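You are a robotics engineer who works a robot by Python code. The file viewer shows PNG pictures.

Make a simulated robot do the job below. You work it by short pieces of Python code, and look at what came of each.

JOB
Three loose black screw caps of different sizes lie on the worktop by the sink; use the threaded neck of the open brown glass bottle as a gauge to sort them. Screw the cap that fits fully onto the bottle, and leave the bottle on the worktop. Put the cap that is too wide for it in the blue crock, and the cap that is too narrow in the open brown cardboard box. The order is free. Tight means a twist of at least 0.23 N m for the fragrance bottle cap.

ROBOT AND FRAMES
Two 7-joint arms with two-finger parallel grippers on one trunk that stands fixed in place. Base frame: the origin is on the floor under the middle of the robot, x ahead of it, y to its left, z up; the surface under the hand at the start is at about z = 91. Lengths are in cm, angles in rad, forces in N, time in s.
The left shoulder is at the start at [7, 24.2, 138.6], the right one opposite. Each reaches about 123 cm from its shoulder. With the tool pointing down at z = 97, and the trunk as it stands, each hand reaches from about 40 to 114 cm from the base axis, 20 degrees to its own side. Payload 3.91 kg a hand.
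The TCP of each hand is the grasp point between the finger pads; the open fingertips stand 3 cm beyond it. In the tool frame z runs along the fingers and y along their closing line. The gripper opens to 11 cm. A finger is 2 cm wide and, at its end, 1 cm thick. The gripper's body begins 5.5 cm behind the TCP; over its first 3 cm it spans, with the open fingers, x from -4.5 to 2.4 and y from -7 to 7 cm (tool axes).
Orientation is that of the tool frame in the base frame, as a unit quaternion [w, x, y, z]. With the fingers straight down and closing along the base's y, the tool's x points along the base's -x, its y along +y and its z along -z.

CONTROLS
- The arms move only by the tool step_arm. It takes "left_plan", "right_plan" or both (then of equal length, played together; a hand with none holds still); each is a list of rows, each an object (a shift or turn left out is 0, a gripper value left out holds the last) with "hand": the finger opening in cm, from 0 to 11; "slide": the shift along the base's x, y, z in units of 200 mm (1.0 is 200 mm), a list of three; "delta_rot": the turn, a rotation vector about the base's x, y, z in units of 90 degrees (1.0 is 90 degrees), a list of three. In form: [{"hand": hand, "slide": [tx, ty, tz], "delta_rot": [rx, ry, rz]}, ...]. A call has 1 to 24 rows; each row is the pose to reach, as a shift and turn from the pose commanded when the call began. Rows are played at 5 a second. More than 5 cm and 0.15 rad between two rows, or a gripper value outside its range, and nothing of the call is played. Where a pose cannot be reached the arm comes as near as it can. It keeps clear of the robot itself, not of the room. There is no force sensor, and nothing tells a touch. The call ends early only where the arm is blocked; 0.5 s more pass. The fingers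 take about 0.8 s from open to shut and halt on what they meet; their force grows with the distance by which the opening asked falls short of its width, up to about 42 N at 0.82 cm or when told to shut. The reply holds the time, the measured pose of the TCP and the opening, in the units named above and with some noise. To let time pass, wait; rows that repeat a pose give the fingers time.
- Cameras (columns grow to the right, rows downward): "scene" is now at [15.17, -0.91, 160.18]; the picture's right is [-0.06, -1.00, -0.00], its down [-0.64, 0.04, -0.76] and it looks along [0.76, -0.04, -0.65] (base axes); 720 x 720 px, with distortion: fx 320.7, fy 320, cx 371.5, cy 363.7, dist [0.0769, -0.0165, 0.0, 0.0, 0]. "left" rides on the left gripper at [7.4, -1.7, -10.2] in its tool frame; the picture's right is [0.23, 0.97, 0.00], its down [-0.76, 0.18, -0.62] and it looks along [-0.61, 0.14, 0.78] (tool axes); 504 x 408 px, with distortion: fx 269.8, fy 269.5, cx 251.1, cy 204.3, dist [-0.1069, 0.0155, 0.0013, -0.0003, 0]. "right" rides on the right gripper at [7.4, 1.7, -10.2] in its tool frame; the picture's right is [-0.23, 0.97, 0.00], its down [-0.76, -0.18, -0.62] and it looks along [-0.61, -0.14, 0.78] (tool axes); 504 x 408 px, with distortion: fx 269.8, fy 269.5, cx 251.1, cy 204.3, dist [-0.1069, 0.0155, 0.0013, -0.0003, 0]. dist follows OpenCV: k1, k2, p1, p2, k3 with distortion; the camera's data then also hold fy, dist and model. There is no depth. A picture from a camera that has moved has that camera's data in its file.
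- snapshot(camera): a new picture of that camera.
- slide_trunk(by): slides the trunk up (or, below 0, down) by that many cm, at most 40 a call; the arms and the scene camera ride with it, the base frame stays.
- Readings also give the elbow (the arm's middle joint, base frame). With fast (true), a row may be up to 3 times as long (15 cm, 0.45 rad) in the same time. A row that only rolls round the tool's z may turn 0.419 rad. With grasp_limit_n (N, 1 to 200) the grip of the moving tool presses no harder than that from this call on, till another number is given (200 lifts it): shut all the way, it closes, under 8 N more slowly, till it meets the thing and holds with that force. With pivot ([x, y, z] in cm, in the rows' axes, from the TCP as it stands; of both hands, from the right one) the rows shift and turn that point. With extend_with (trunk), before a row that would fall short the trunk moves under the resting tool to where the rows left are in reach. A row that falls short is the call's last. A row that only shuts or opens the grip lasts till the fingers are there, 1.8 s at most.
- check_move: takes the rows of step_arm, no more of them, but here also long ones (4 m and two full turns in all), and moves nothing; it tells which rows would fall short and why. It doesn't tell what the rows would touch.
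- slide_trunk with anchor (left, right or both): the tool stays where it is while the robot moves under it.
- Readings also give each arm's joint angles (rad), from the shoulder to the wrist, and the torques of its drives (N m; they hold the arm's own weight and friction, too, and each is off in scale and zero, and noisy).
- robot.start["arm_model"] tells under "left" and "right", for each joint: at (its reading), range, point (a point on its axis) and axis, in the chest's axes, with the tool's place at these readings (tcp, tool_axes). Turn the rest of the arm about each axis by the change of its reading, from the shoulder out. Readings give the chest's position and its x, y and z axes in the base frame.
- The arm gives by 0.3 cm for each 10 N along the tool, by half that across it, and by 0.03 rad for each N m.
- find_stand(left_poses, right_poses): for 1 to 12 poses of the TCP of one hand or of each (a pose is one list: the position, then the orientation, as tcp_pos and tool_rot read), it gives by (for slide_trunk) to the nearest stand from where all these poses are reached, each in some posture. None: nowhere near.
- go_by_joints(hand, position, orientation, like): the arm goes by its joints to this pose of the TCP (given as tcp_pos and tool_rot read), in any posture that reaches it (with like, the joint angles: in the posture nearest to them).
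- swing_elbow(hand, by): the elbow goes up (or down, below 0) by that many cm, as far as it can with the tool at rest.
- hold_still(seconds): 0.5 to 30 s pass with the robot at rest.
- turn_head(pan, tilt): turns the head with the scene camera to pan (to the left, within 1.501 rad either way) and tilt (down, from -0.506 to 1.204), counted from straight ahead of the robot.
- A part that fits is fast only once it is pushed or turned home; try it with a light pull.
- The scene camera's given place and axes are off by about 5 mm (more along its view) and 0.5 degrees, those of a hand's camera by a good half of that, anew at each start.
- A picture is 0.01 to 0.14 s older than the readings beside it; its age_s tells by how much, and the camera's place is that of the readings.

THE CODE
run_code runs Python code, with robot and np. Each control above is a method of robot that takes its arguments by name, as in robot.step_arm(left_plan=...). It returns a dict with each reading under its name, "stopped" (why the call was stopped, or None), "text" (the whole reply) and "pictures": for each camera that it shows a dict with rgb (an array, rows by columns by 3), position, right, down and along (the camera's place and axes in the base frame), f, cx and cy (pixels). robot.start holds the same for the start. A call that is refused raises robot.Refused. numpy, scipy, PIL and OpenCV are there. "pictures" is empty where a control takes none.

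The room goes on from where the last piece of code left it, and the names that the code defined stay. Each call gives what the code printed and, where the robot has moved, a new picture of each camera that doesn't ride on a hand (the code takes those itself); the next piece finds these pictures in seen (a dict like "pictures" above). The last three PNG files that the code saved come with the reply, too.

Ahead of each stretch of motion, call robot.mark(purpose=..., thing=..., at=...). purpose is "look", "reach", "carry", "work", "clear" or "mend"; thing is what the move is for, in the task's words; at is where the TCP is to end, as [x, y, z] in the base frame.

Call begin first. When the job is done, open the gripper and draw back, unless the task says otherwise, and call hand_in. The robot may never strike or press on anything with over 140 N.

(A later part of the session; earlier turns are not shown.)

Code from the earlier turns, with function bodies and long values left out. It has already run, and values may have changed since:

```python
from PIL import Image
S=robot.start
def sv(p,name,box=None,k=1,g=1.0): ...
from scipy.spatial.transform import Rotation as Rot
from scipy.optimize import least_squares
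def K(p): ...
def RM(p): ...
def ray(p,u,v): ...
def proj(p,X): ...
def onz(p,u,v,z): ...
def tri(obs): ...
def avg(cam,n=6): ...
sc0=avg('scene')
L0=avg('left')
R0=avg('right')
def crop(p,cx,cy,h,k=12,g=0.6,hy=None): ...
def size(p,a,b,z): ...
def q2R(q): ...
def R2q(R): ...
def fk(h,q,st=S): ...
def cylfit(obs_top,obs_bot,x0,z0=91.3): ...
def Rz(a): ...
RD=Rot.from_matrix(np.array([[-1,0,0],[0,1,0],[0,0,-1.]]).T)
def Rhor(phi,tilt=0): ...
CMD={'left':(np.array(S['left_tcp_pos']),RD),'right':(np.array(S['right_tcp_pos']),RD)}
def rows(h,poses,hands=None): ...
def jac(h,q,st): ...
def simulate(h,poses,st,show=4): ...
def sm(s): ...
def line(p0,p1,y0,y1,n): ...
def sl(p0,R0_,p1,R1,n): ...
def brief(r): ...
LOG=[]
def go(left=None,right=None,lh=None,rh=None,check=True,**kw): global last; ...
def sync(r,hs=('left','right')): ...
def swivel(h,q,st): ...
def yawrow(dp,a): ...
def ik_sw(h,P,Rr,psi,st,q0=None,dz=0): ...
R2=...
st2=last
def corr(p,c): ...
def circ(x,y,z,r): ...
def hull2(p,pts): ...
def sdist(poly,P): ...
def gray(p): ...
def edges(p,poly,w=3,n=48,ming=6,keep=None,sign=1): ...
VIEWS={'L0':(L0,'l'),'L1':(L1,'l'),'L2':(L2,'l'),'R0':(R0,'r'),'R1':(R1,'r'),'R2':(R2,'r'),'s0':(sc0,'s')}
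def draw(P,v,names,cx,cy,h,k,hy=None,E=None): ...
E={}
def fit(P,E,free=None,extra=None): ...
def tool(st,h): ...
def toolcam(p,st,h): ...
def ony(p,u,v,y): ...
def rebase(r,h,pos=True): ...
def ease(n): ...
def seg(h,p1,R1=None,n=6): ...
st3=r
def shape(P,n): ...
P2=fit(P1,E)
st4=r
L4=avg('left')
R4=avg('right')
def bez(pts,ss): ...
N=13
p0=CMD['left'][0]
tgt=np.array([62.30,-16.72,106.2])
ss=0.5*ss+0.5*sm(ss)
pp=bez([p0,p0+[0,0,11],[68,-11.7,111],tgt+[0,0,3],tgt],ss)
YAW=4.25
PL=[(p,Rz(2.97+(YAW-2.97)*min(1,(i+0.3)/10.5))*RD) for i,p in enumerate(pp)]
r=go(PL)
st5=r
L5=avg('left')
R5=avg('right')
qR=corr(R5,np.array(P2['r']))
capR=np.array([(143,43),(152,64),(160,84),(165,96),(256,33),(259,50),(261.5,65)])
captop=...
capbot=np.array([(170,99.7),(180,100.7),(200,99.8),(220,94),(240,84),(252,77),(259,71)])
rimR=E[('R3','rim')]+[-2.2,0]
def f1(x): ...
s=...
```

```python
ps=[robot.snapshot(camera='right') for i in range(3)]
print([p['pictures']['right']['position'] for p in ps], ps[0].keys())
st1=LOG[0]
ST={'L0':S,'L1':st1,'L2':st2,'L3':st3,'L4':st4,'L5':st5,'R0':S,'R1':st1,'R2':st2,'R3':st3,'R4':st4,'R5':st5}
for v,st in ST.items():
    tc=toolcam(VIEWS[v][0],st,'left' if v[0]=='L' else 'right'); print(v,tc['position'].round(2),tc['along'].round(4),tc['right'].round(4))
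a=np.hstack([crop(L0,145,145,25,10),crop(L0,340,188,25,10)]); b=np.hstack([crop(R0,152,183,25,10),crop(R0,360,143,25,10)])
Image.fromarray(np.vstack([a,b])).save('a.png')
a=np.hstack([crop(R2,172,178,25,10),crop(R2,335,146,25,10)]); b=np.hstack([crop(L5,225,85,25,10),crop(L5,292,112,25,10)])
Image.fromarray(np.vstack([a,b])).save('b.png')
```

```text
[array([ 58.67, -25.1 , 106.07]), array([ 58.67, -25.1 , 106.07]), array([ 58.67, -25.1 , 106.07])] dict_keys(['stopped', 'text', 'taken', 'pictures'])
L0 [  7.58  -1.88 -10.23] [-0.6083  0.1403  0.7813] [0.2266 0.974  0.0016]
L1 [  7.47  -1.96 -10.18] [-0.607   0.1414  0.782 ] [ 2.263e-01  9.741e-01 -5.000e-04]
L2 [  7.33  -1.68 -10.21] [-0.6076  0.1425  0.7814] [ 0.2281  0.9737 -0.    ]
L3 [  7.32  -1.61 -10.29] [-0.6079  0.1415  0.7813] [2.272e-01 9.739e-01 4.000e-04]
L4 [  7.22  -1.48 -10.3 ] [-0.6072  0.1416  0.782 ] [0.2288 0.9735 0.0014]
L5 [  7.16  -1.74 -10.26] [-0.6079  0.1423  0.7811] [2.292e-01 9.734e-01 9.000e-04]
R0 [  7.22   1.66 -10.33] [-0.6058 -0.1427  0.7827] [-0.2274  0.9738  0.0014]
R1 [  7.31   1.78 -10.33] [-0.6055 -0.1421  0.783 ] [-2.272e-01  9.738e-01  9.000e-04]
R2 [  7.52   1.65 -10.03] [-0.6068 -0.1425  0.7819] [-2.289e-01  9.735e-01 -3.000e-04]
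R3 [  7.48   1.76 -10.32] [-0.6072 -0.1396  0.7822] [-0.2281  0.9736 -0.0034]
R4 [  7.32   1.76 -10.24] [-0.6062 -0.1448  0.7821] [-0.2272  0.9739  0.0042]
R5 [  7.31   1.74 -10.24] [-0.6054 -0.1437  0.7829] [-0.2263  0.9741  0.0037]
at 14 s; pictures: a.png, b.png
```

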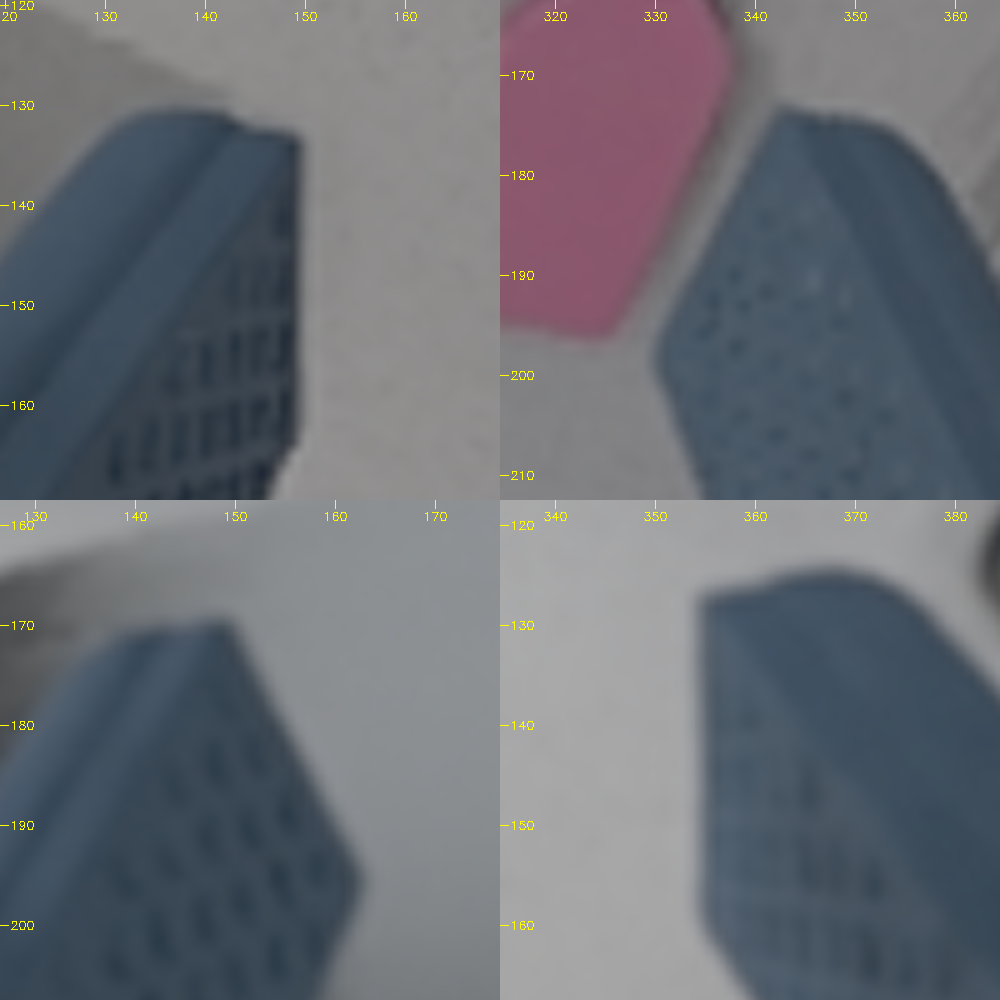

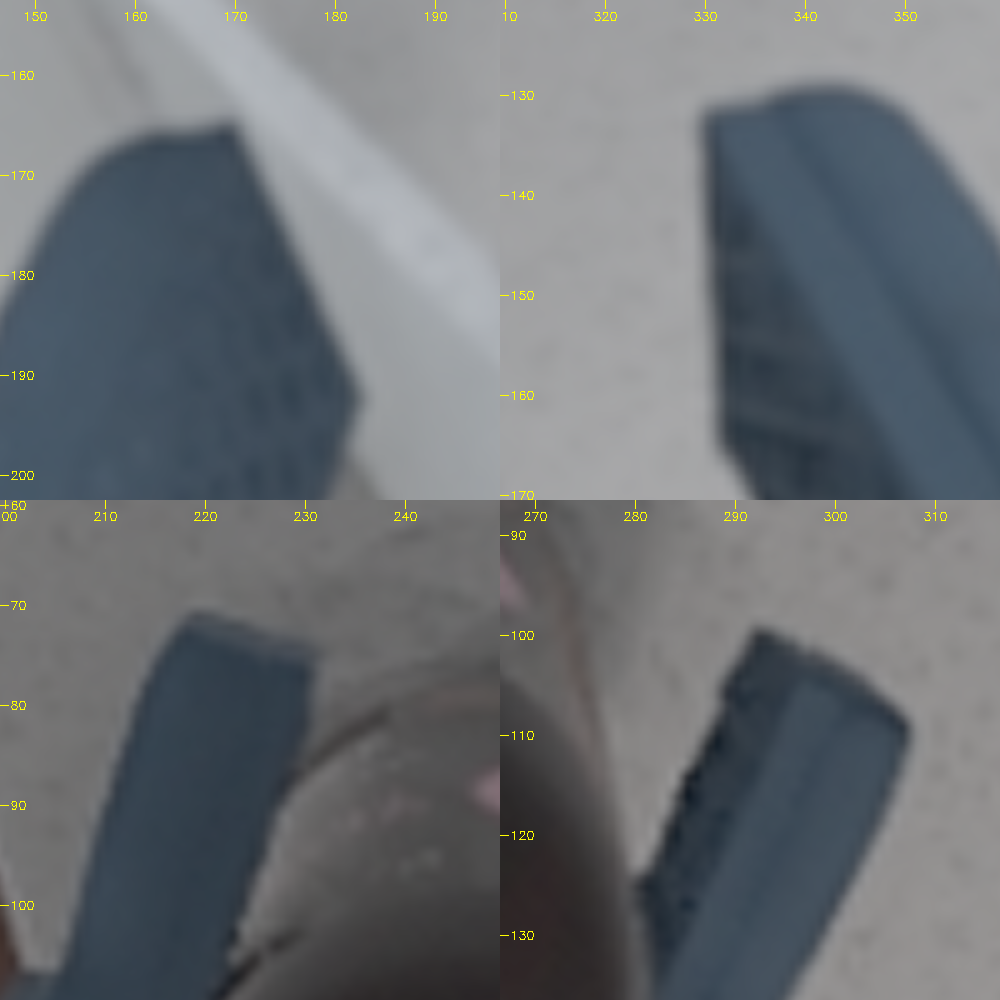

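```python
NOM={}
for h,pre_ in (('left','L'),('right','R')):
    tcs=[toolcam(VIEWS[v][0],ST[v],h) for v in ST if v[0]==pre_]
    n=dict(tcs[0]); n['position']=np.array([7.4,-1.7 if h=='left' else 1.7,-10.2])
    for k in('right','down','along'): n[k]=np.mean([t[k] for t in tcs],0)
    NOM[pre_]=n
def toolfromcam(p,pre_):
    Rm=RM(p).T@RM(NOM[pre_]); return p['position']-Rm@NOM[pre_]['position'],Rm
def pert(p,pre_,d):
    t,Rm=toolfromcam(p,pre_); D=Rot.from_rotvec(d[3:]).as_matrix(); q=dict(p)
    q['position']=t+d[:3]+D@(p['position']-t)
    for k in('right','down','along'): q[k]=D@p[k]
    return q
own=[('L',10.98,1,-1,(149.8,133)),('L',10.98,-1,-1,(149.8,163.5)),('L',10.98,1,1,(342,172.7)),('L',10.98,-1,1,(329.7,198)),
('L',6.02,1,-1,(195.5,142)),('L',6.02,1,1,(303,164.7)),('L',6.02,-1,1,(292.6,191)),
('R',11.01,1,-1,(149.8,169.3)),('R',11.01,-1,-1,(163.3,195.5)),('R',11.01,1,1,(354.2,126.8)),('R',11.01,-1,1,(354.3,159.5)),
('R',8.46,1,-1,(170,164.5)),('R',8.46,-1,-1,(182.8,192.5)),('R',8.46,1,1,(329.5,131.2)),('R',8.46,-1,1,(331,165))]
cross=[('R5','L5',3.19,-1,1,(153.3,94.3)),('R5','L5',3.19,-1,-1,(266.8,60.3)),('L5','R5',4.71,1,-1,(231.3,75)),('L5','R5',4.71,-1,1,(292,99))]
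bodyL=np.array([(250,77.3),(241,78),(262,80.5),(270,88),(273.5,96),(276.7,110),(279.5,124),(214.3,133)])
captopL=np.array([(218.2,176),(221,165.5),(230,157.3),(240,153.8),(248,153),(260,155.3),(270,162),(275.5,171),(276.5,178),(272,190),(262,199.3),(248,202.6),(232,198.7),(223,190.5)])
capbotL=np.array([(230,143.5),(238,139.7),(247,138.2),(257,140),(265,144.3),(272,153)])
bodyR5=E[('R3','body')]+[-2.0,0]; neckR5=E[('R3','neck')]+[-2.2,0]
P=dict(P2);P.update(tip=[0.9,2.8,0.0],b5=[62.3,-16.7],c5=[62.3,-16.7,103.0])
hv=['L0','L1','L2','L3','L5','R0','R1','R2','R3','R5']
for v in hv: P['d'+v]=[0]*6
def cams(Q):
    C={};T={}
    for v in hv:
        p=pert(VIEWS[v][0],v[0],np.array(Q['d'+v],float)); T[v]=toolfromcam(p,v[0]); C[v]=corr(p,np.array(Q[v[0].lower()],float))
    C['s0']=corr(sc0,np.array(Q['s'],float)); return C,T
def resid(Q):
    C,T=cams(Q);o={}
    for (v,n),e in E.items():
        if len(e): o[v+n]=sdist(hull2(C[v],shape(Q,n)),e)/0.5*min(1,np.sqrt(12/len(e)))
    hw,zt,dl=Q['tip']
    o['own']=np.concatenate([proj(corr(NOM[c],np.array(Q[c.lower()],float)),[sx*hw,sy*(w/2+dl),zt])[0]-uv for c,w,sx,sy,uv in own])/0.6
    o['cross']=np.concatenate([proj(C[v],T[u][0]+T[u][1]@[sx*hw,sy*(w/2+dl),zt])[0]-uv for v,u,w,sx,sy,uv in cross])/1.5
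    Q5=dict(Q);Q5['bot']=np.r_[Q['b5'],Q['bot'][2:]]
    for k,v,n,e in (('rim5','R5','rim',rimR),('neck5','R5','neck',neckR5),('body5','R5','body',bodyR5),('bodyL','L5','body',bodyL)): o[k]=sdist(hull2(C[v],shape(Q5,n)),e)/0.6
    x,y,z=Q['c5'];r_,h_=Q['mid'][2:]
    for k,v,pts,e in (('ctR','R5',circ(x,y,z+h_,r_-0.03),captop),('csR','R5',np.r_[circ(x,y,z,r_),circ(x,y,z+h_-.08,r_)],np.r_[capR,capbot]),('ctL','L5',circ(x,y,z+h_,r_-0.03),captopL),('cbL','L5',circ(x,y,z,r_),capbotL)): o[k]=sdist(hull2(C[v],pts),e)/0.7
    o['pri']=np.concatenate([np.array(Q[c])/np.array([.4,.4,.7,.008,.008,.008])/s for c,s in (('l',0.6),('r',0.6),('s',1))]+[np.array(Q['d'+v])/np.array([.08]*3+[.0025]*3) for v in hv]+[[(Q['bot'][3]-7.6)/0.2,dl/0.05],(np.array(Q['b5'])-Q['bot'][:2])/0.1])
    return o
keys=list(P); 
def un(x):
    Q={};i=0
    for k in keys: Q[k]=x[i:i+len(P[k])];i+=len(P[k])
    return Q
o=resid(P); print(o['cross'].round(1), o['own'].round(1))
s=least_squares(lambda x:np.concatenate(list(resid(un(x)).values())),np.concatenate([P[k] for k in keys]).astype(float),loss='soft_l1',x_scale='jac',max_nfev=25)
P3=un(s.x); cov=np.linalg.pinv(s.jac.T@s.jac); sd=un(np.sqrt(np.diag(cov)))
np.set_printoptions(suppress=True,linewidth=160)
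for k in keys: print(k,P3[k].round(3),'+-',sd[k].round(3))
o=resid(P3);print({k:round(float(np.sqrt(np.mean(v**2))),2) for k,v in o.items()}); print(o['cross'].round(1))
C,T=cams(P3); print('cap in left tool',T['L5'][1].T@(P3['c5']-T['L5'][0]),'tcp',T['L5'][0],T['R5'][0]); print('cap-neck',P3['c5']-np.r_[P3['b5'],P3['z0'][0]+P3['bot'][5]])
```

```text
[ 74.  -34.3 -78.4  11.3   2.    0.4   0.4  -1.5] [ 4.8  1.7  3.9 -1.9 -0.7 -0.6 -0.  -3.7  4.7  1.2 -0.5 -1.3  0.3 -3.9
  1.  -1.5  0.8 -1.6  6.1 -3.1  6.1 -4.7  3.2 -1.6  2.2 -3.5  4.6 -2.3
  5.2 -6.4]
z0 [91.158] +- [0.075]
mid [73.416 -7.119  1.602  1.578] +- [0.051 0.05  0.008 0.017]
big [73.434  9.777  2.698  1.134] +- [0.063 0.07  0.016 0.055]
small [83.341 -0.19   1.113  1.595] +- [0.068 0.063 0.016 0.056]
bot [ 62.319 -16.842   2.38    7.549   1.325  11.284] +- [0.052 0.054 0.015 0.189 0.009 0.059]
l [ 0.147 -0.1   -0.504  0.001 -0.004 -0.001] +- [0.05  0.072 0.094 0.003 0.003 0.002]
r [ 0.077  0.092  0.422 -0.005 -0.001  0.008] +- [0.031 0.065 0.093 0.002 0.002 0.002]
s [-0.368 -0.026  0.457  0.     0.003 -0.01 ] +- [0.406 0.296 0.308 0.003 0.004 0.004]
tip [0.955 2.811 0.033] +- [0.013 0.087 0.026]
b5 [ 62.238 -16.889] +- [0.079 0.071]
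c5 [ 62.327 -16.793 102.852] +- [0.081 0.076 0.069]
dL0 [ 0.014  0.02  -0.013  0.001 -0.001  0.001] +- [0.07  0.071 0.069 0.002 0.002 0.002]
dL1 [-0.029 -0.     0.001 -0.     0.001  0.001] +- [0.072 0.066 0.066 0.002 0.002 0.002]
dL2 [-0.032 -0.079  0.034 -0.     0.    -0.001] +- [0.061 0.059 0.064 0.002 0.002 0.002]
dL3 [-0.017 -0.004  0.07  -0.     0.    -0.   ] +- [0.058 0.05  0.081 0.002 0.002 0.002]
dL5 [ 0.117  0.045 -0.208  0.    -0.    -0.   ] +- [0.081 0.071 0.108 0.002 0.002 0.002]
dR0 [-0.03  -0.018  0.023 -0.001  0.001 -0.   ] +- [0.074 0.07  0.078 0.002 0.002 0.002]
dR1 [ 0.006 -0.005 -0.002 -0.001  0.    -0.001] +- [0.072 0.071 0.075 0.002 0.002 0.002]
dR2 [ 0.034 -0.058  0.043 -0.    -0.002  0.   ] +- [0.057 0.077 0.063 0.002 0.002 0.002]
dR3 [ 0.006  0.162 -0.134 -0.001 -0.001 -0.   ] +- [0.049 0.074 0.057 0.002 0.002 0.002]
dR5 [-0.027 -0.012  0.016 -0.001 -0.001  0.   ] +- [0.071 0.065 0.055 0.002 0.002 0.002]
{'L0mid': 0.35, 'L0big': 0.2, 'L0small': 0.21, 'L1mid': 0.44, 'L1big': 0.2, 'L1small': 0.17, 'L2mid': 0.69, 'L2big': 0.25, 'R0mid': 0.28, 'R0big': 0.3, 'R1mid': 0.39, 'R1big': 0.3, 'R1small': 0.25, 'R2small': 0.16, 's0mid': 0.19, 's0big': 0.12, 's0small': 0.17, 'R2neck': 0.37, 'R2body': 0.57, 'R0neck': 0.26, 'R0body': 0.74, 's0neck': 0.32, 's0body': 0.69, 'R3rim': 0.94, 'R3neck': 0.37, 'R3body': 0.99, 'L3mid': 0.54, 'own': 0.61, 'cross': 38.98, 'rim5': 0.92, 'neck5': 0.35, 'body5': 0.74, 'bodyL': 0.29, 'ctR': 0.77, 'csR': 0.85, 'ctL': 0.47, 'cbL': 0.63, 'pri': 0.65}
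[ 74.6 -23.  -74.8  21.3  -0.1   1.7  -0.3   0.1]
cap in left tool [0.0381139  0.02237338 3.16420521] tcp [ 62.31500985 -16.83123483 106.01601718] [ 62.38754255 -16.68670535  97.32935563]
cap-neck [0.08880053 0.09568191 0.40957197]
at 14 s; pictures: none, as the robot has not moved
```

```python
cross=[('R5','L5',3.19,-1,-1,(153.3,94.3)),('R5','L5',3.19,-1,1,(266.8,60.3)),('L5','R5',4.71,1,-1,(231.3,75)),('L5','R5',4.71,-1,1,(292,99))]
s=least_squares(lambda x:np.concatenate(list(resid(un(x)).values())),s.x,loss='soft_l1',x_scale='jac',max_nfev=25)
P3=un(s.x); cov=np.linalg.pinv(s.jac.T@s.jac); sd=un(np.sqrt(np.diag(cov)))
for k in keys: print(k,P3[k].round(3),'+-',sd[k].round(3))
o=resid(P3); print(o['cross'].round(1))
C,T=cams(P3); print('cap in left tool',T['L5'][1].T@(P3['c5']-T['L5'][0]),'tcp',T['L5'][0],T['R5'][0]); print('cap-neck',P3['c5']-np.r_[P3['b5'],P3['z0'][0]+P3['bot'][5]])
```

```text
z0 [91.176] +- [0.074]
mid [73.434 -7.117  1.605  1.579] +- [0.053 0.05  0.008 0.017]
big [73.448  9.789  2.699  1.137] +- [0.065 0.07  0.016 0.055]
small [83.367 -0.182  1.114  1.596] +- [0.07  0.063 0.016 0.057]
bot [ 62.318 -16.846   2.384   7.566   1.327  11.303] +- [0.051 0.054 0.014 0.183 0.009 0.059]
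l [ 0.146 -0.134 -0.578  0.002 -0.004 -0.001] +- [0.049 0.068 0.091 0.003 0.003 0.002]
r [ 0.077  0.071  0.361 -0.004 -0.001  0.007] +- [0.031 0.058 0.088 0.002 0.002 0.002]
s [-0.369 -0.039  0.388  0.     0.003 -0.01 ] +- [0.407 0.297 0.304 0.003 0.004 0.004]
tip [0.963 2.855 0.069] +- [0.013 0.076 0.021]
b5 [ 62.239 -16.891] +- [0.076 0.065]
c5 [ 62.327 -16.797 102.892] +- [0.077 0.064 0.066]
dL0 [ 0.025  0.023 -0.011  0.001 -0.001  0.001] +- [0.073 0.071 0.069 0.002 0.002 0.002]
dL1 [-0.015  0.005  0.004 -0.     0.     0.001] +- [0.068 0.067 0.066 0.002 0.002 0.002]
dL2 [-0.051 -0.075  0.03  -0.     0.    -0.001] +- [0.065 0.059 0.063 0.002 0.002 0.002]
dL3 [-0.038 -0.001  0.07  -0.     0.    -0.   ] +- [0.061 0.05  0.081 0.002 0.002 0.002]
dL5 [ 0.106  0.023 -0.15   0.    -0.     0.   ] +- [0.078 0.063 0.081 0.002 0.002 0.002]
dR0 [-0.02  -0.027  0.029 -0.001  0.    -0.   ] +- [0.071 0.072 0.081 0.002 0.002 0.002]
dR1 [ 0.011 -0.011 -0.    -0.001 -0.    -0.001] +- [0.073 0.072 0.076 0.002 0.002 0.002]
dR2 [ 0.027 -0.054  0.04   0.    -0.003  0.   ] +- [0.056 0.076 0.062 0.002 0.002 0.002]
dR3 [ 0.006  0.176 -0.144 -0.001 -0.002 -0.   ] +- [0.049 0.073 0.056 0.002 0.002 0.002]
dR5 [-0.025  0.005  0.006 -0.001 -0.001 -0.   ] +- [0.07  0.062 0.054 0.002 0.002 0.002]
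[ 0.2 -0.3 -0.   0.2 -0.2  0.9  0.  -0.4]
cap in left tool [0.0587793  0.02319693 3.18277439] tcp [ 62.30432534 -16.85348369 106.07441518] [ 62.38941936 -16.67037338  97.31913187]
cap-neck [0.08810578 0.0935696  0.4126013 ]
at 14 s; pictures: none, as the robot has not moved
```

```python
robot.mark(purpose='carry',thing='middle black screw cap, set level on the bottle neck',at=[62.25,-16.77,105.0])
p0=CMD['left'][0]; XY=p0[:2]+[-0.05,-0.05]
r=go([(np.r_[XY,z],CMD['left'][1]) for z in (105.95,105.65,105.35,105.1)])
R6=avg('right',3);L6=avg('left',3)
Image.fromarray(np.hstack([crop(R5,215,95,85,4,hy=95),crop(R6,215,95,85,4,hy=95)])).save('a.png')
Image.fromarray(np.hstack([crop(L5,248,160,60,5),crop(L6,248,160,60,5)])).save('b.png')
```

```text
t 14.9 stopped None
left [62.25, -16.67, 105.12] err [0.   0.1  0.02] [ 0.006  0.006 -0.006] w 3.19 
   q [1.929, 0.033, -2.22, 1.834, -1.321, 0.89, 2.697] tq [50.51, 4.08, 18.36, -3.69, 0.27, -0.65, -0.11] elb [58.7, 23.07, 155.33]
right [62.4, -16.62, 97.39] err [0.14 0.18 0.09] [-0.001  0.001  0.004] w 4.71 
   q [0.307, 1.021, -0.901, 2.098, 2.367, -0.054, 1.607] tq [12.87, 24.59, 13.3, 12.24, -0.13, -0.05, -0.26] elb [18.29, -68.79, 110.08]
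chest [1.1, -0.54, 138.43]
at 15 s; pictures: scene, a.png, b.png
```

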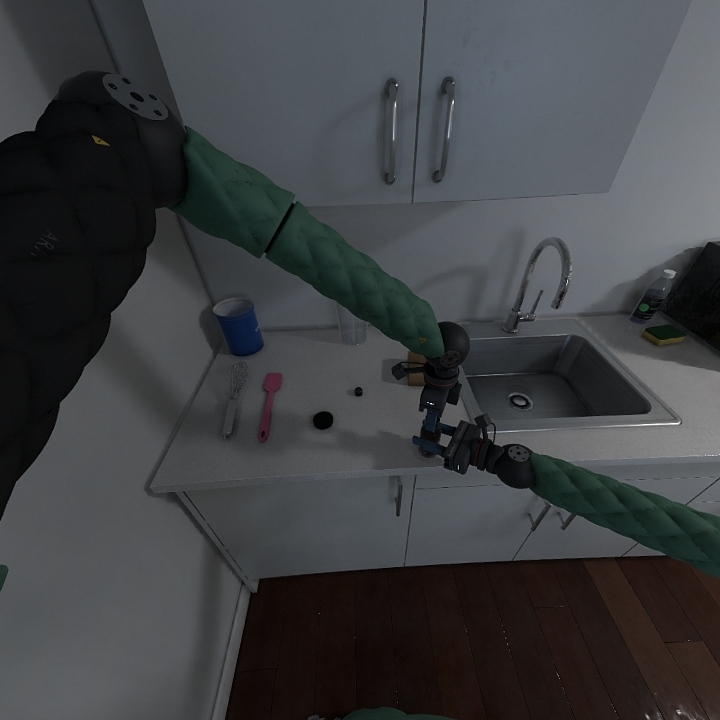

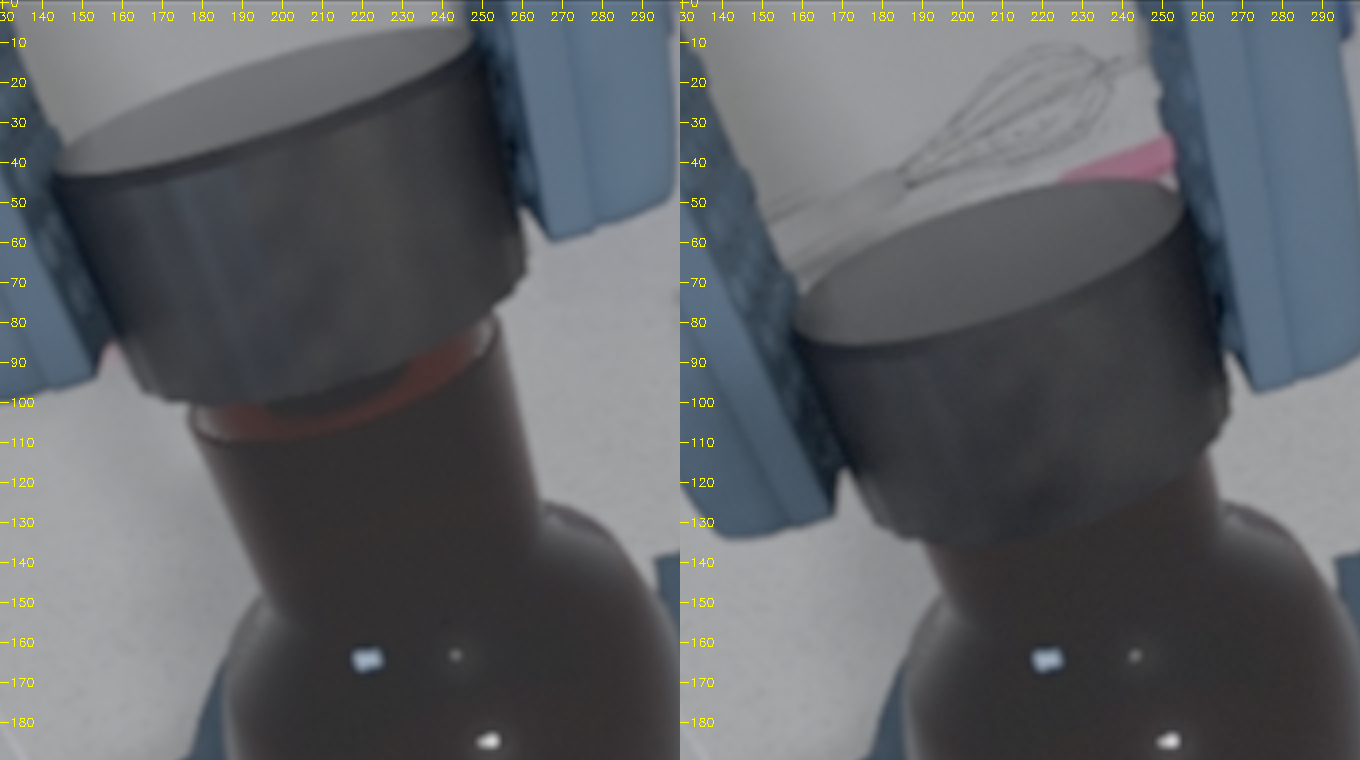

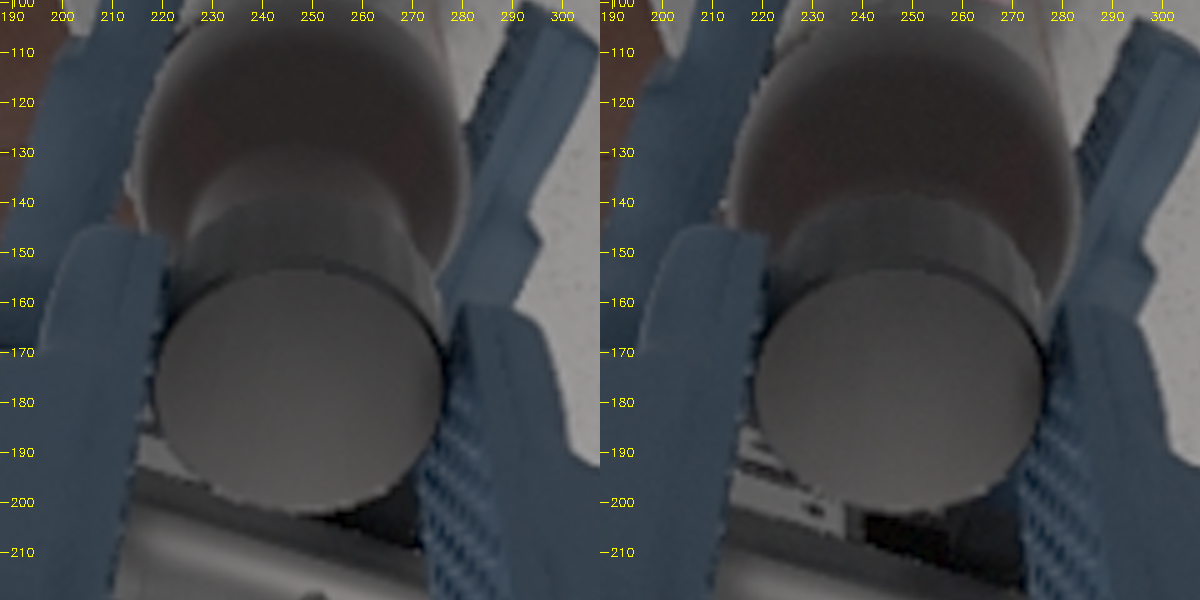

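```python
r=go([(np.r_[XY,z],CMD['left'][1]) for z in (104.9,104.7)])
R7=avg('right',3);L7=avg('left',3)
Image.fromarray(np.hstack([crop(R6,215,95,85,4,hy=95),crop(R7,215,95,85,4,hy=95)])).save('a.png')
Image.fromarray(np.hstack([crop(L6,248,160,60,5),crop(L7,248,160,60,5)])).save('b.png')
```

```text
t 15.6 stopped None
left [62.41, -16.77, 104.65] err [ 0.16  0.   -0.05] [ 0.003  0.007 -0.003] w 3.19 
   q [1.923, 0.033, -2.224, 1.833, -1.326, 0.885, 2.698] tq [52.32, 4.25, 17.33, -4.46, 0.35, -0.4, -0.15] elb [58.46, 23.1, 155.35]
right [62.3, -16.69, 97.32] err [0.04 0.11 0.02] [0.001 0.006 0.006] w 4.71 
   q [0.307, 1.021, -0.901, 2.098, 2.368, -0.054, 1.609] tq [13.37, 25.13, 12.61, 12.11, -0.29, 0.0, -0.35] elb [18.29, -68.79, 110.08]
chest [1.11, -0.54, 138.43]
at 16 s; pictures: scene, a.png, b.png
```

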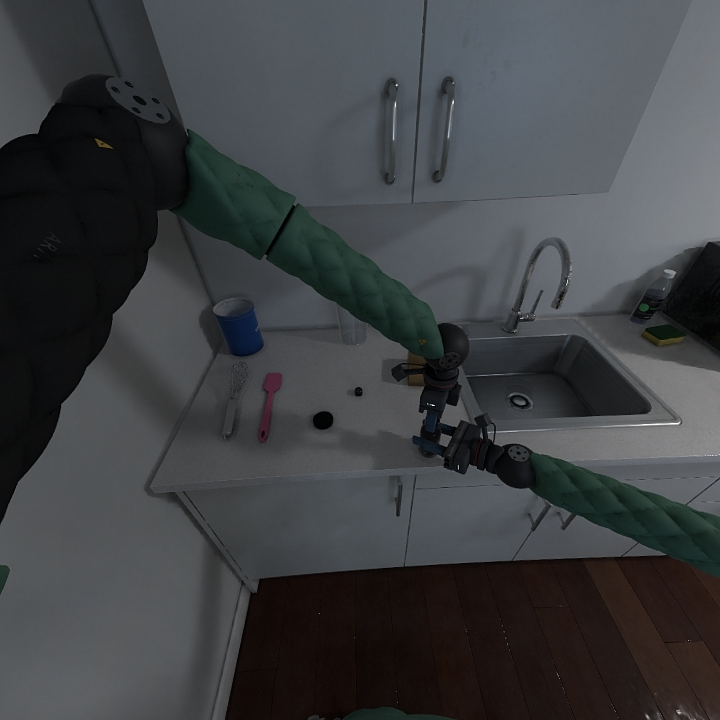

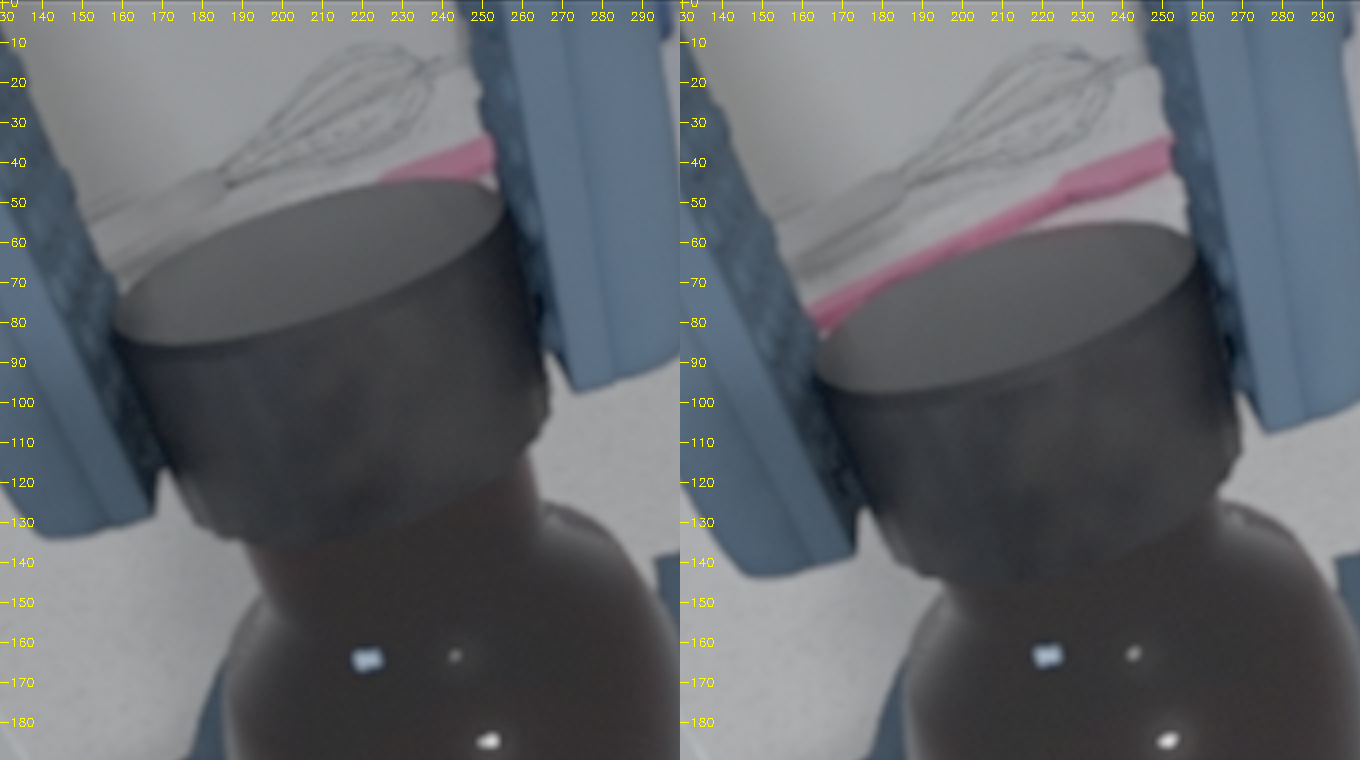

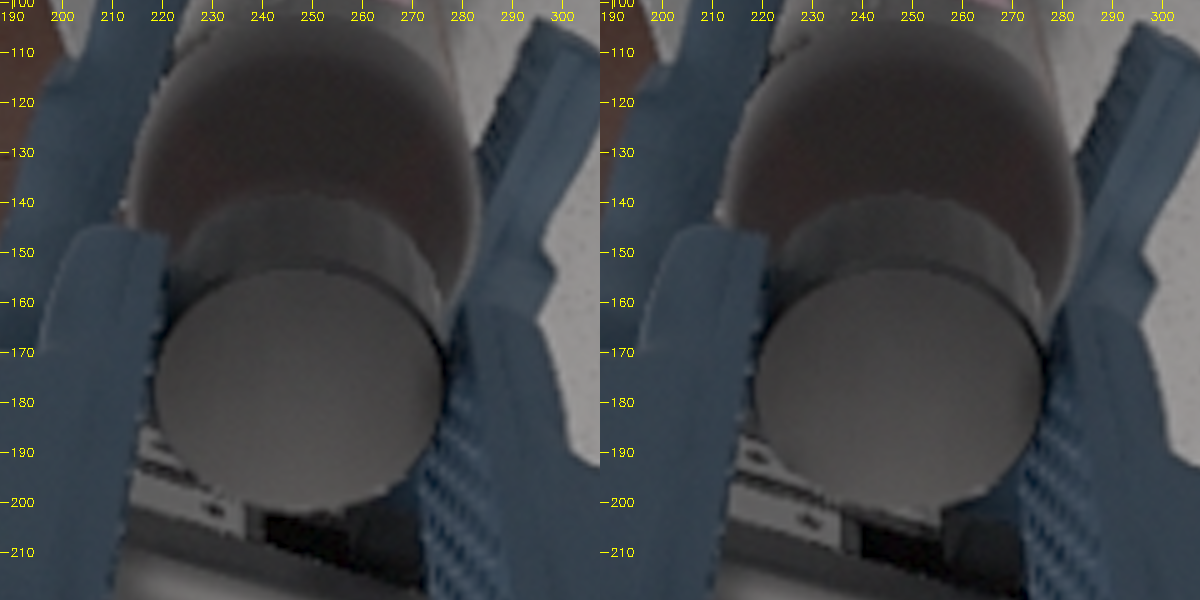

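```python
CR=C['R5']; ZR=P3['z0'][0]+P3['bot'][5]
def captrack(p,x0,fixxy=False):
    x=np.array(x0,float)
    for w in (5,2.5,2):
        poly=hull2(CR,circ(x[0],x[1],x[2],1.575)); c=poly.mean(0); ax=np.array([0.945,-0.326]); nn=np.array([0.326,0.945])
        e1=edges(p,poly,w=w,n=80,ming=2,keep=lambda P:(P-c)@nn>0 and abs((P-c)@ax)<45,sign=-1)
        e2=edges(p,poly,w=w,n=80,ming=2,keep=lambda P:(P-c)@nn<0 and abs((P-c)@ax)<45,sign=1)
        e=np.r_[e1,e2]
        s=least_squares(lambda y:np.r_[sdist(hull2(CR,circ(y[0],y[1],y[2],1.575)),e),((y[:2]-[62.28,-16.84])@[0.42,0.91])/0.02],x,loss='soft_l1',f_scale=0.3);x=s.x
    return x.round(3),round(float(np.median(abs(s.fun))),2),len(e)
print('rim z',ZR)
for p,z in ((R5,104.47),(R6,103.35),(R7,103.0)): print(captrack(p,[62.3,-16.8,z]))
```

```text
rim z 102.47899212482574
(array([ 62.295, -16.841, 104.491]), 0.19, 62)
(array([ 62.281, -16.76 , 103.341]), 0.18, 66)
(array([ 62.243, -16.814, 103.007]), 0.36, 63)
at 16 s; pictures: none, as the robot has not moved
```

```python
def screw(da,z1,step=0.3,z0=None,xy=None):
    global YAW,last
    p0=CMD['left'][0].copy(); n=int(np.ceil(abs(da)/step)); plan=[]
    zs=p0[2] if z0 is None else z0
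    xy=p0[:2] if xy is None else np.array(xy)
    if z0 is not None: plan.append(yawrow(np.r_[xy-p0[:2],z0-p0[2]],0))
    for i in range(1,n+1): plan.append(yawrow(np.r_[xy-p0[:2],zs+(z1-zs)*i/n-p0[2]],da*i/n))
    r=robot.step_arm(left_plan=plan)
    YAW+=da; CMD['left']=(np.r_[xy,z1],Rz(YAW)*RD); last=r; LOG.append(r); brief(r); return r
robot.mark(purpose='work',thing='screw the fitting cap onto the brown glass bottle',at=[62.25,-16.77,104.35])
try:
    r=screw(-3.1,104.42,z0=104.55)
except robot.Refused as e:
    print('refused',e); r=screw(-3.1,104.42,step=0.145,z0=104.55)
R8=avg('right',3);L8=avg('left',3)
print(captrack(R8,[62.27,-16.8,102.85]))
Image.fromarray(np.hstack([crop(R7,235,150,85,4,hy=110),crop(R8,235,150,85,4,hy=110)])).save('a.png')
Image.fromarray(np.hstack([crop(L7,248,160,60,5),crop(L8,248,160,60,5)])).save('b.png')
```

```text
t 18.5 stopped None
left [62.36, -16.67, 104.68] err [0.11 0.1  0.26] [-0.002 -0.001 -0.002] w 3.19 
   q [1.778, 0.124, -2.07, 1.833, -1.489, 1.063, -0.356] tq [49.46, 2.04, 19.86, -2.29, 0.21, -0.88, -0.04] elb [60.49, 27.87, 148.12]
right [62.28, -16.7, 97.34] err [0.02 0.1  0.04] [0.001 0.003 0.007] w 4.7 
   q [0.297, 1.016, -0.888, 2.094, 2.367, -0.059, 1.604] tq [15.62, 23.3, 13.62, 15.29, -0.24, 0.16, -0.35] elb [18.34, -68.78, 109.97]
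chest [1.07, -0.44, 138.72]
(array([ 62.31 , -16.739, 102.8  ]), 0.1, 68)
at 18 s; pictures: scene, a.png, b.png
```

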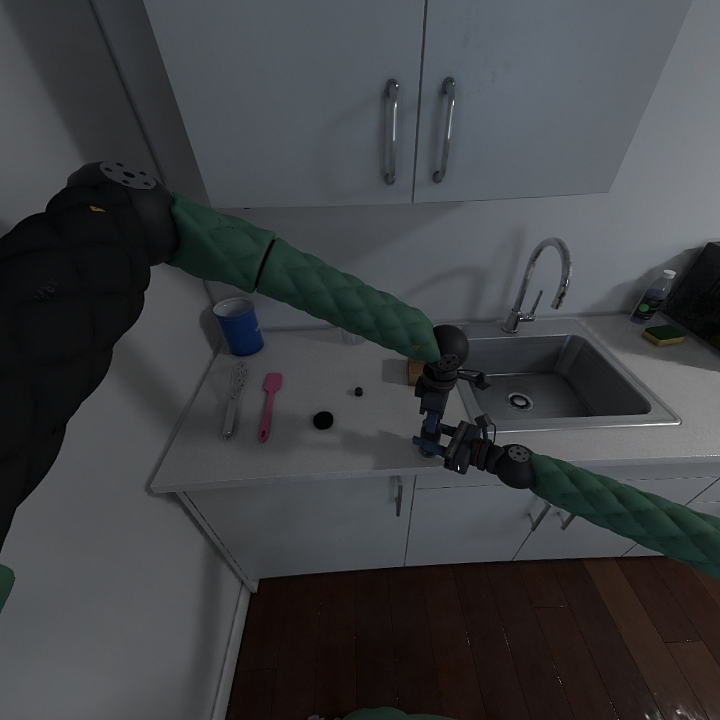

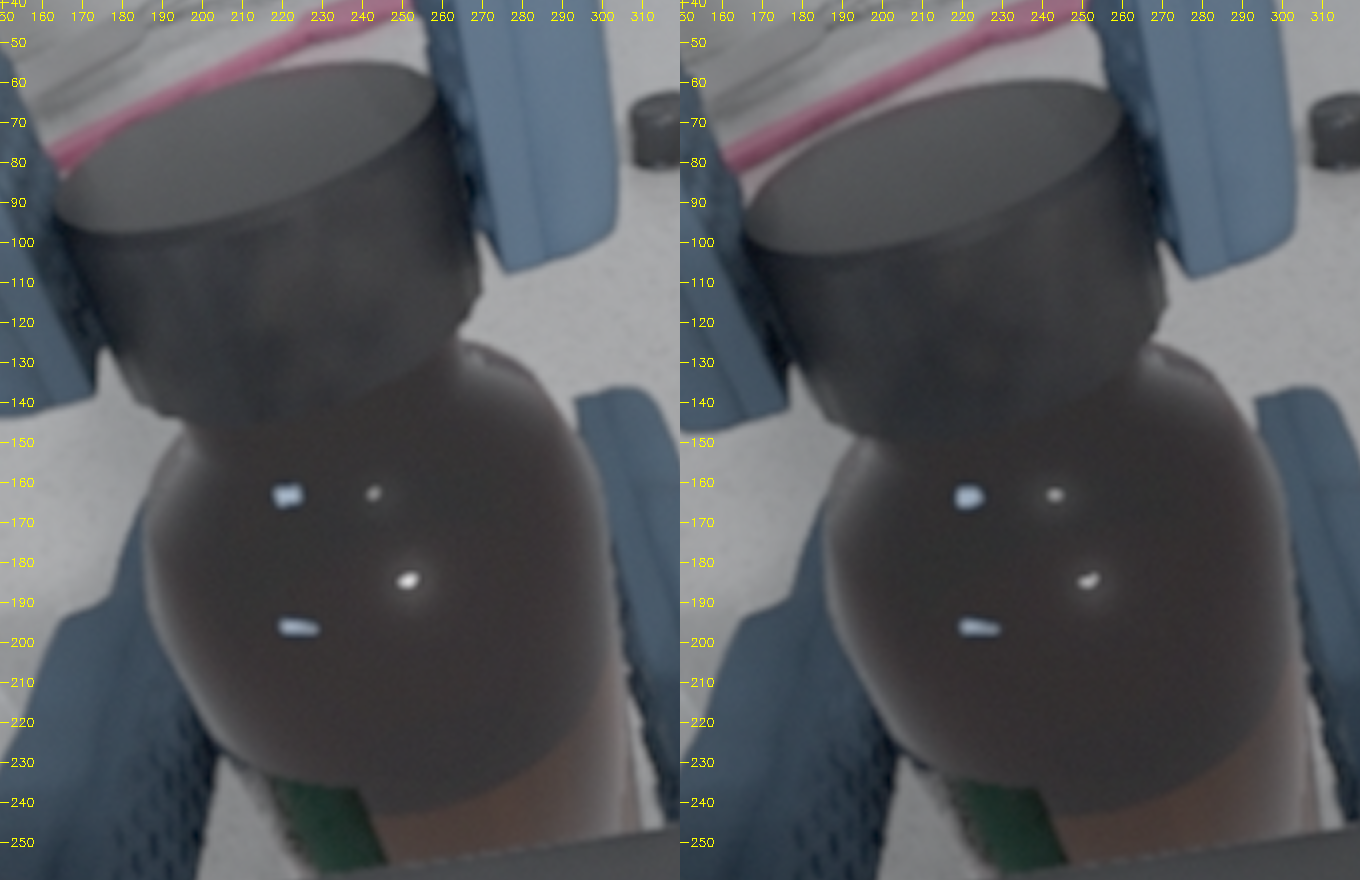

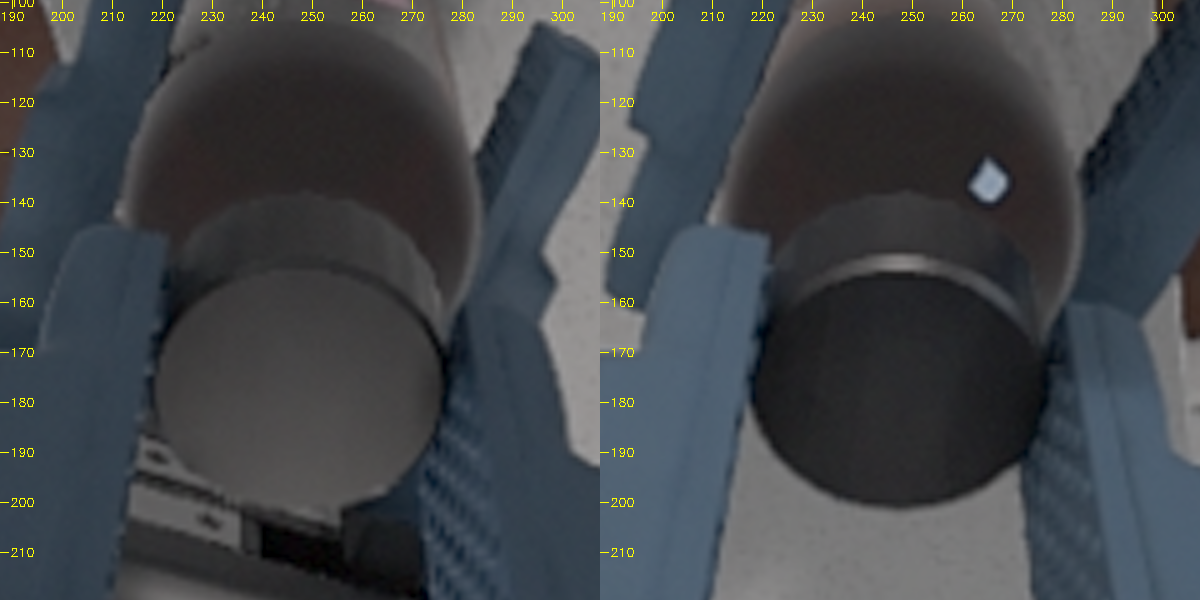

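```python
r=screw(-1.6,104.35)
R9=avg('right',3);L9=avg('left',3)
print(captrack(R9,[62.27,-16.8,102.75]))
Image.fromarray(np.hstack([crop(R8,235,150,85,4,hy=110),crop(R9,235,150,85,4,hy=110)])).save('a.png')
Image.fromarray(np.hstack([crop(L8,248,160,60,5),crop(L9,248,160,60,5)])).save('b.png')
```

```text
t 20.1 stopped None
left [62.23, -16.76, 104.48] err [-0.02  0.01  0.13] [-0.002 -0.002  0.   ] w 3.19 
   q [1.738, 0.145, -2.025, 1.834, -1.522, 1.11, -1.951] tq [48.75, -0.57, 18.91, -0.73, 0.83, -0.73, -0.3] elb [60.42, 28.73, 145.85]
right [62.31, -16.59, 97.24] err [ 0.05  0.21 -0.06] [-0.001  0.001  0.007] w 4.7 
   q [0.3, 1.019, -0.892, 2.098, 2.365, -0.056, 1.604] tq [14.05, 23.66, 15.02, 12.34, -0.05, 0.28, -0.19] elb [18.22, -68.85, 109.67]
chest [1.15, -0.67, 138.38]
(array([ 62.263, -16.834, 102.752]), 0.29, 5)
at 20 s; pictures: scene, a.png, b.png
```

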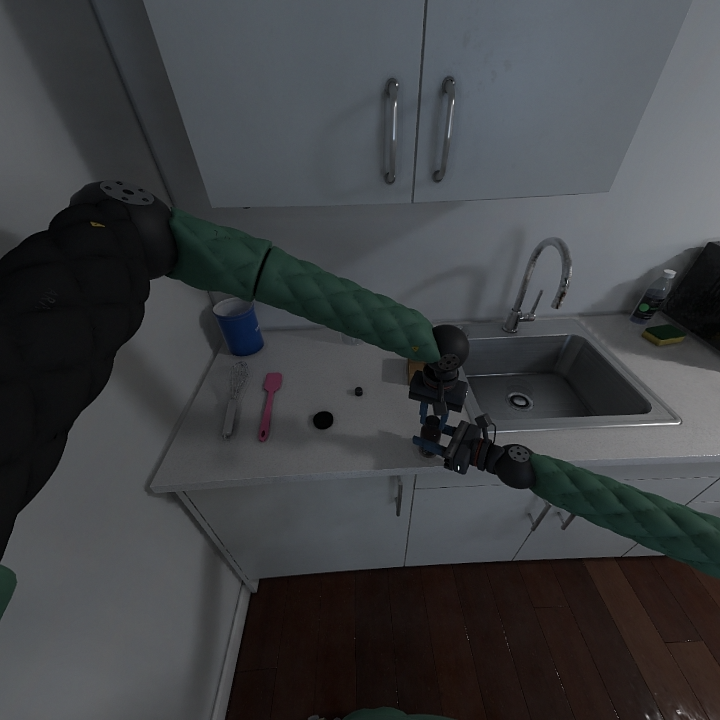

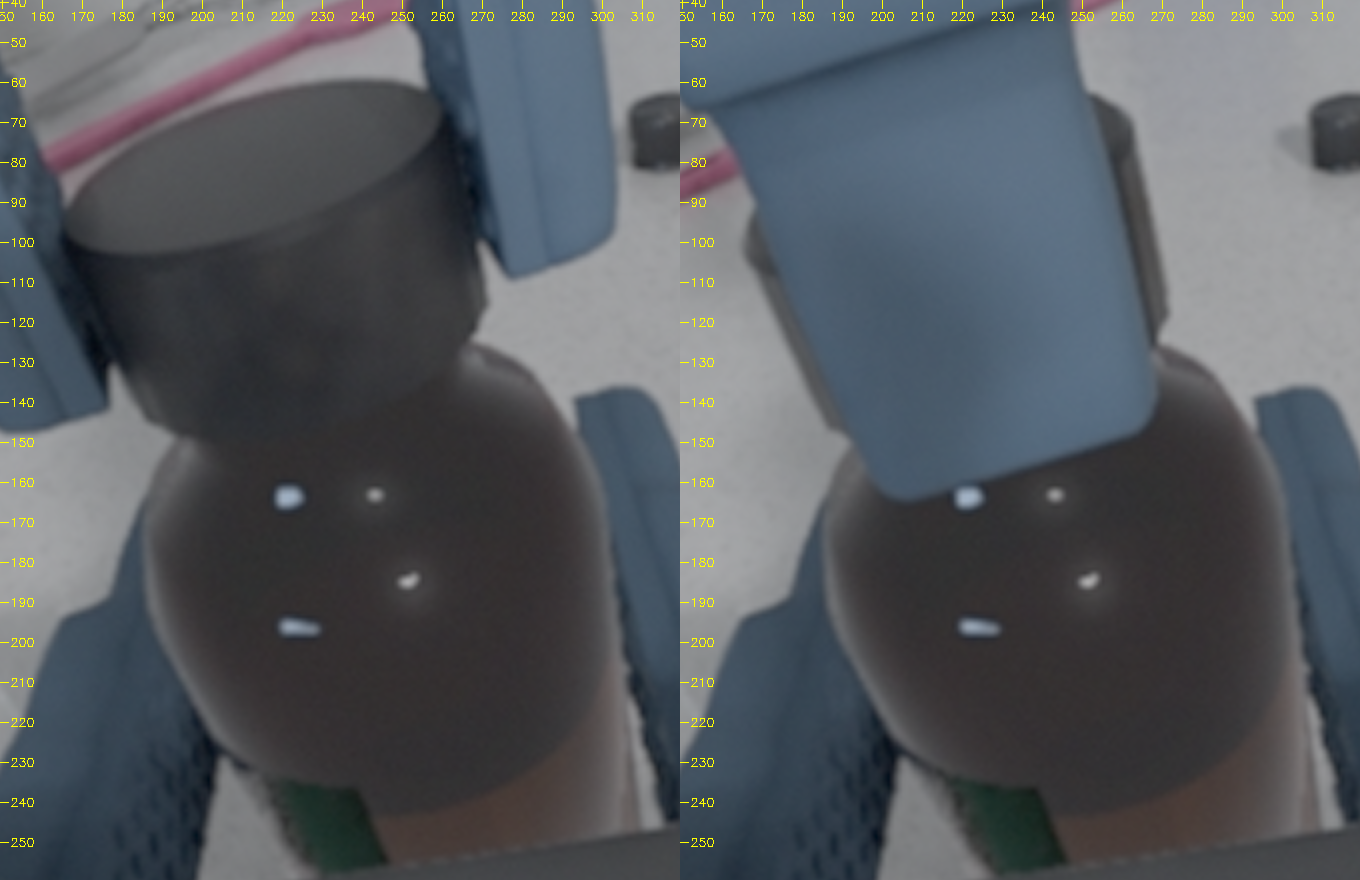

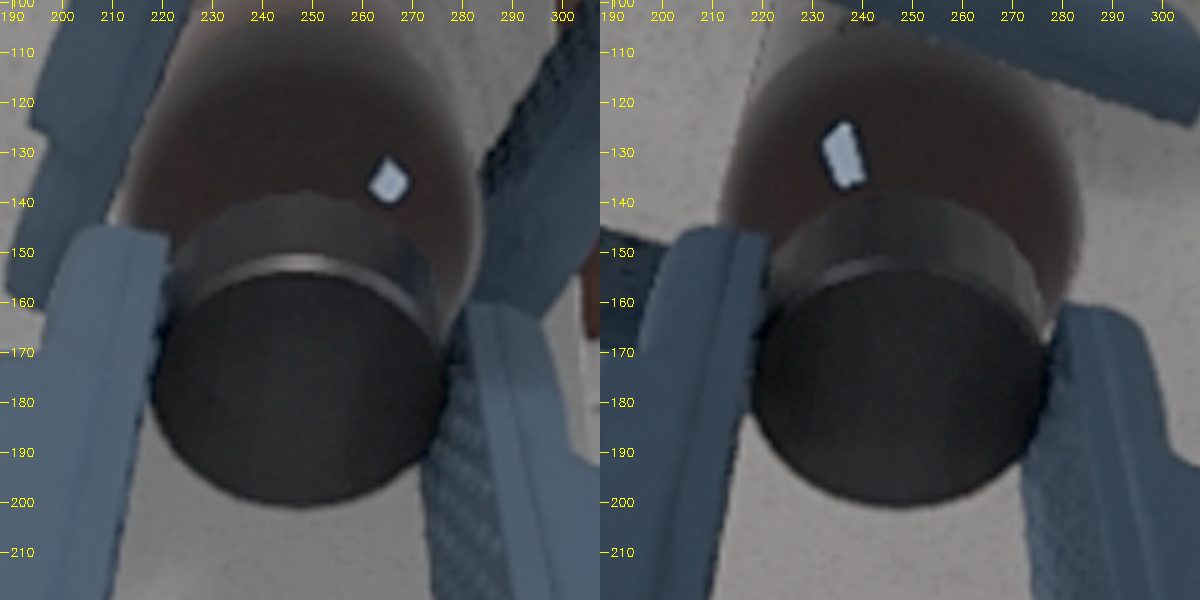

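```python
r=screw(-0.9,104.32,step=0.18)
print(r['text'])
R10=avg('right',3);L10=avg('left',3)
print(captrack(R10,[62.27,-16.8,102.7]))
Image.fromarray(np.hstack([crop(R9,235,150,85,4,hy=110),crop(R10,235,150,85,4,hy=110)])).save('a.png')
Image.fromarray(np.hstack([crop(L9,248,160,60,5),crop(L10,248,160,60,5)])).save('b.png')
```

```text
t 21.6 stopped None
left [62.22, -16.75, 104.44] err [-0.03  0.02  0.12] [-0.002  0.001 -0.003] w 3.19 
   q [1.73, 0.152, -2.012, 1.836, -1.525, 1.126, -2.854] tq [50.56, 0.98, 19.66, -1.41, 0.84, -0.41, -0.22] elb [60.61, 29.18, 145.07]
right [62.33, -16.56, 97.25] err [ 0.07  0.24 -0.05] [-0.003  0.001  0.006] w 4.7 
   q [0.316, 1.026, -0.908, 2.103, 2.367, -0.047, 1.611] tq [13.41, 25.74, 14.84, 11.28, -0.03, 0.37, -0.19] elb [18.4, -69.06, 109.82]
chest [1.15, -0.53, 138.18]
t: 21.6
left_tcp_pos: [62.22, -16.75, 104.44]
left_tool_rot: [0.0, 0.626, 0.78, -0.001]
left_grip_width: 3.19
left_joint angles: [1.73, 0.152, -2.012, 1.836, -1.525, 1.126, -2.854]
left_joint torques: [50.56, 0.98, 19.66, -1.41, 0.84, -0.41, -0.22]
left_elbow: [60.61, 29.18, 145.07]
right_tcp_pos: [62.33, -16.56, 97.25]
right_tool_rot: [-0.304, 0.669, 0.351, 0.58]
right_grip_width: 4.7
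right_joint angles: [0.316, 1.026, -0.908, 2.103, 2.367, -0.047, 1.611]
right_joint torques: [13.41, 25.74, 14.84, 11.28, -0.03, 0.37, -0.19]
right_elbow: [18.4, -69.06, 109.82]
left joints allow a turn about the tool's z of: [0.0, -5.934]
trunk travel left (down, up): [-83.0, 11.0]
chest position: [1.15, -0.53, 138.18]
chest axes: [[1.0, 0.0001, -0.0084], [0.0, 1.0, 0.0037], [0.0084, -0.0037, 1.0]]
head pan, tilt: [-0.059, 0.693]
(array([ 62.292, -16.82 , 102.704]), 0.2, 41)
at 22 s; pictures: scene, a.png, b.png
```

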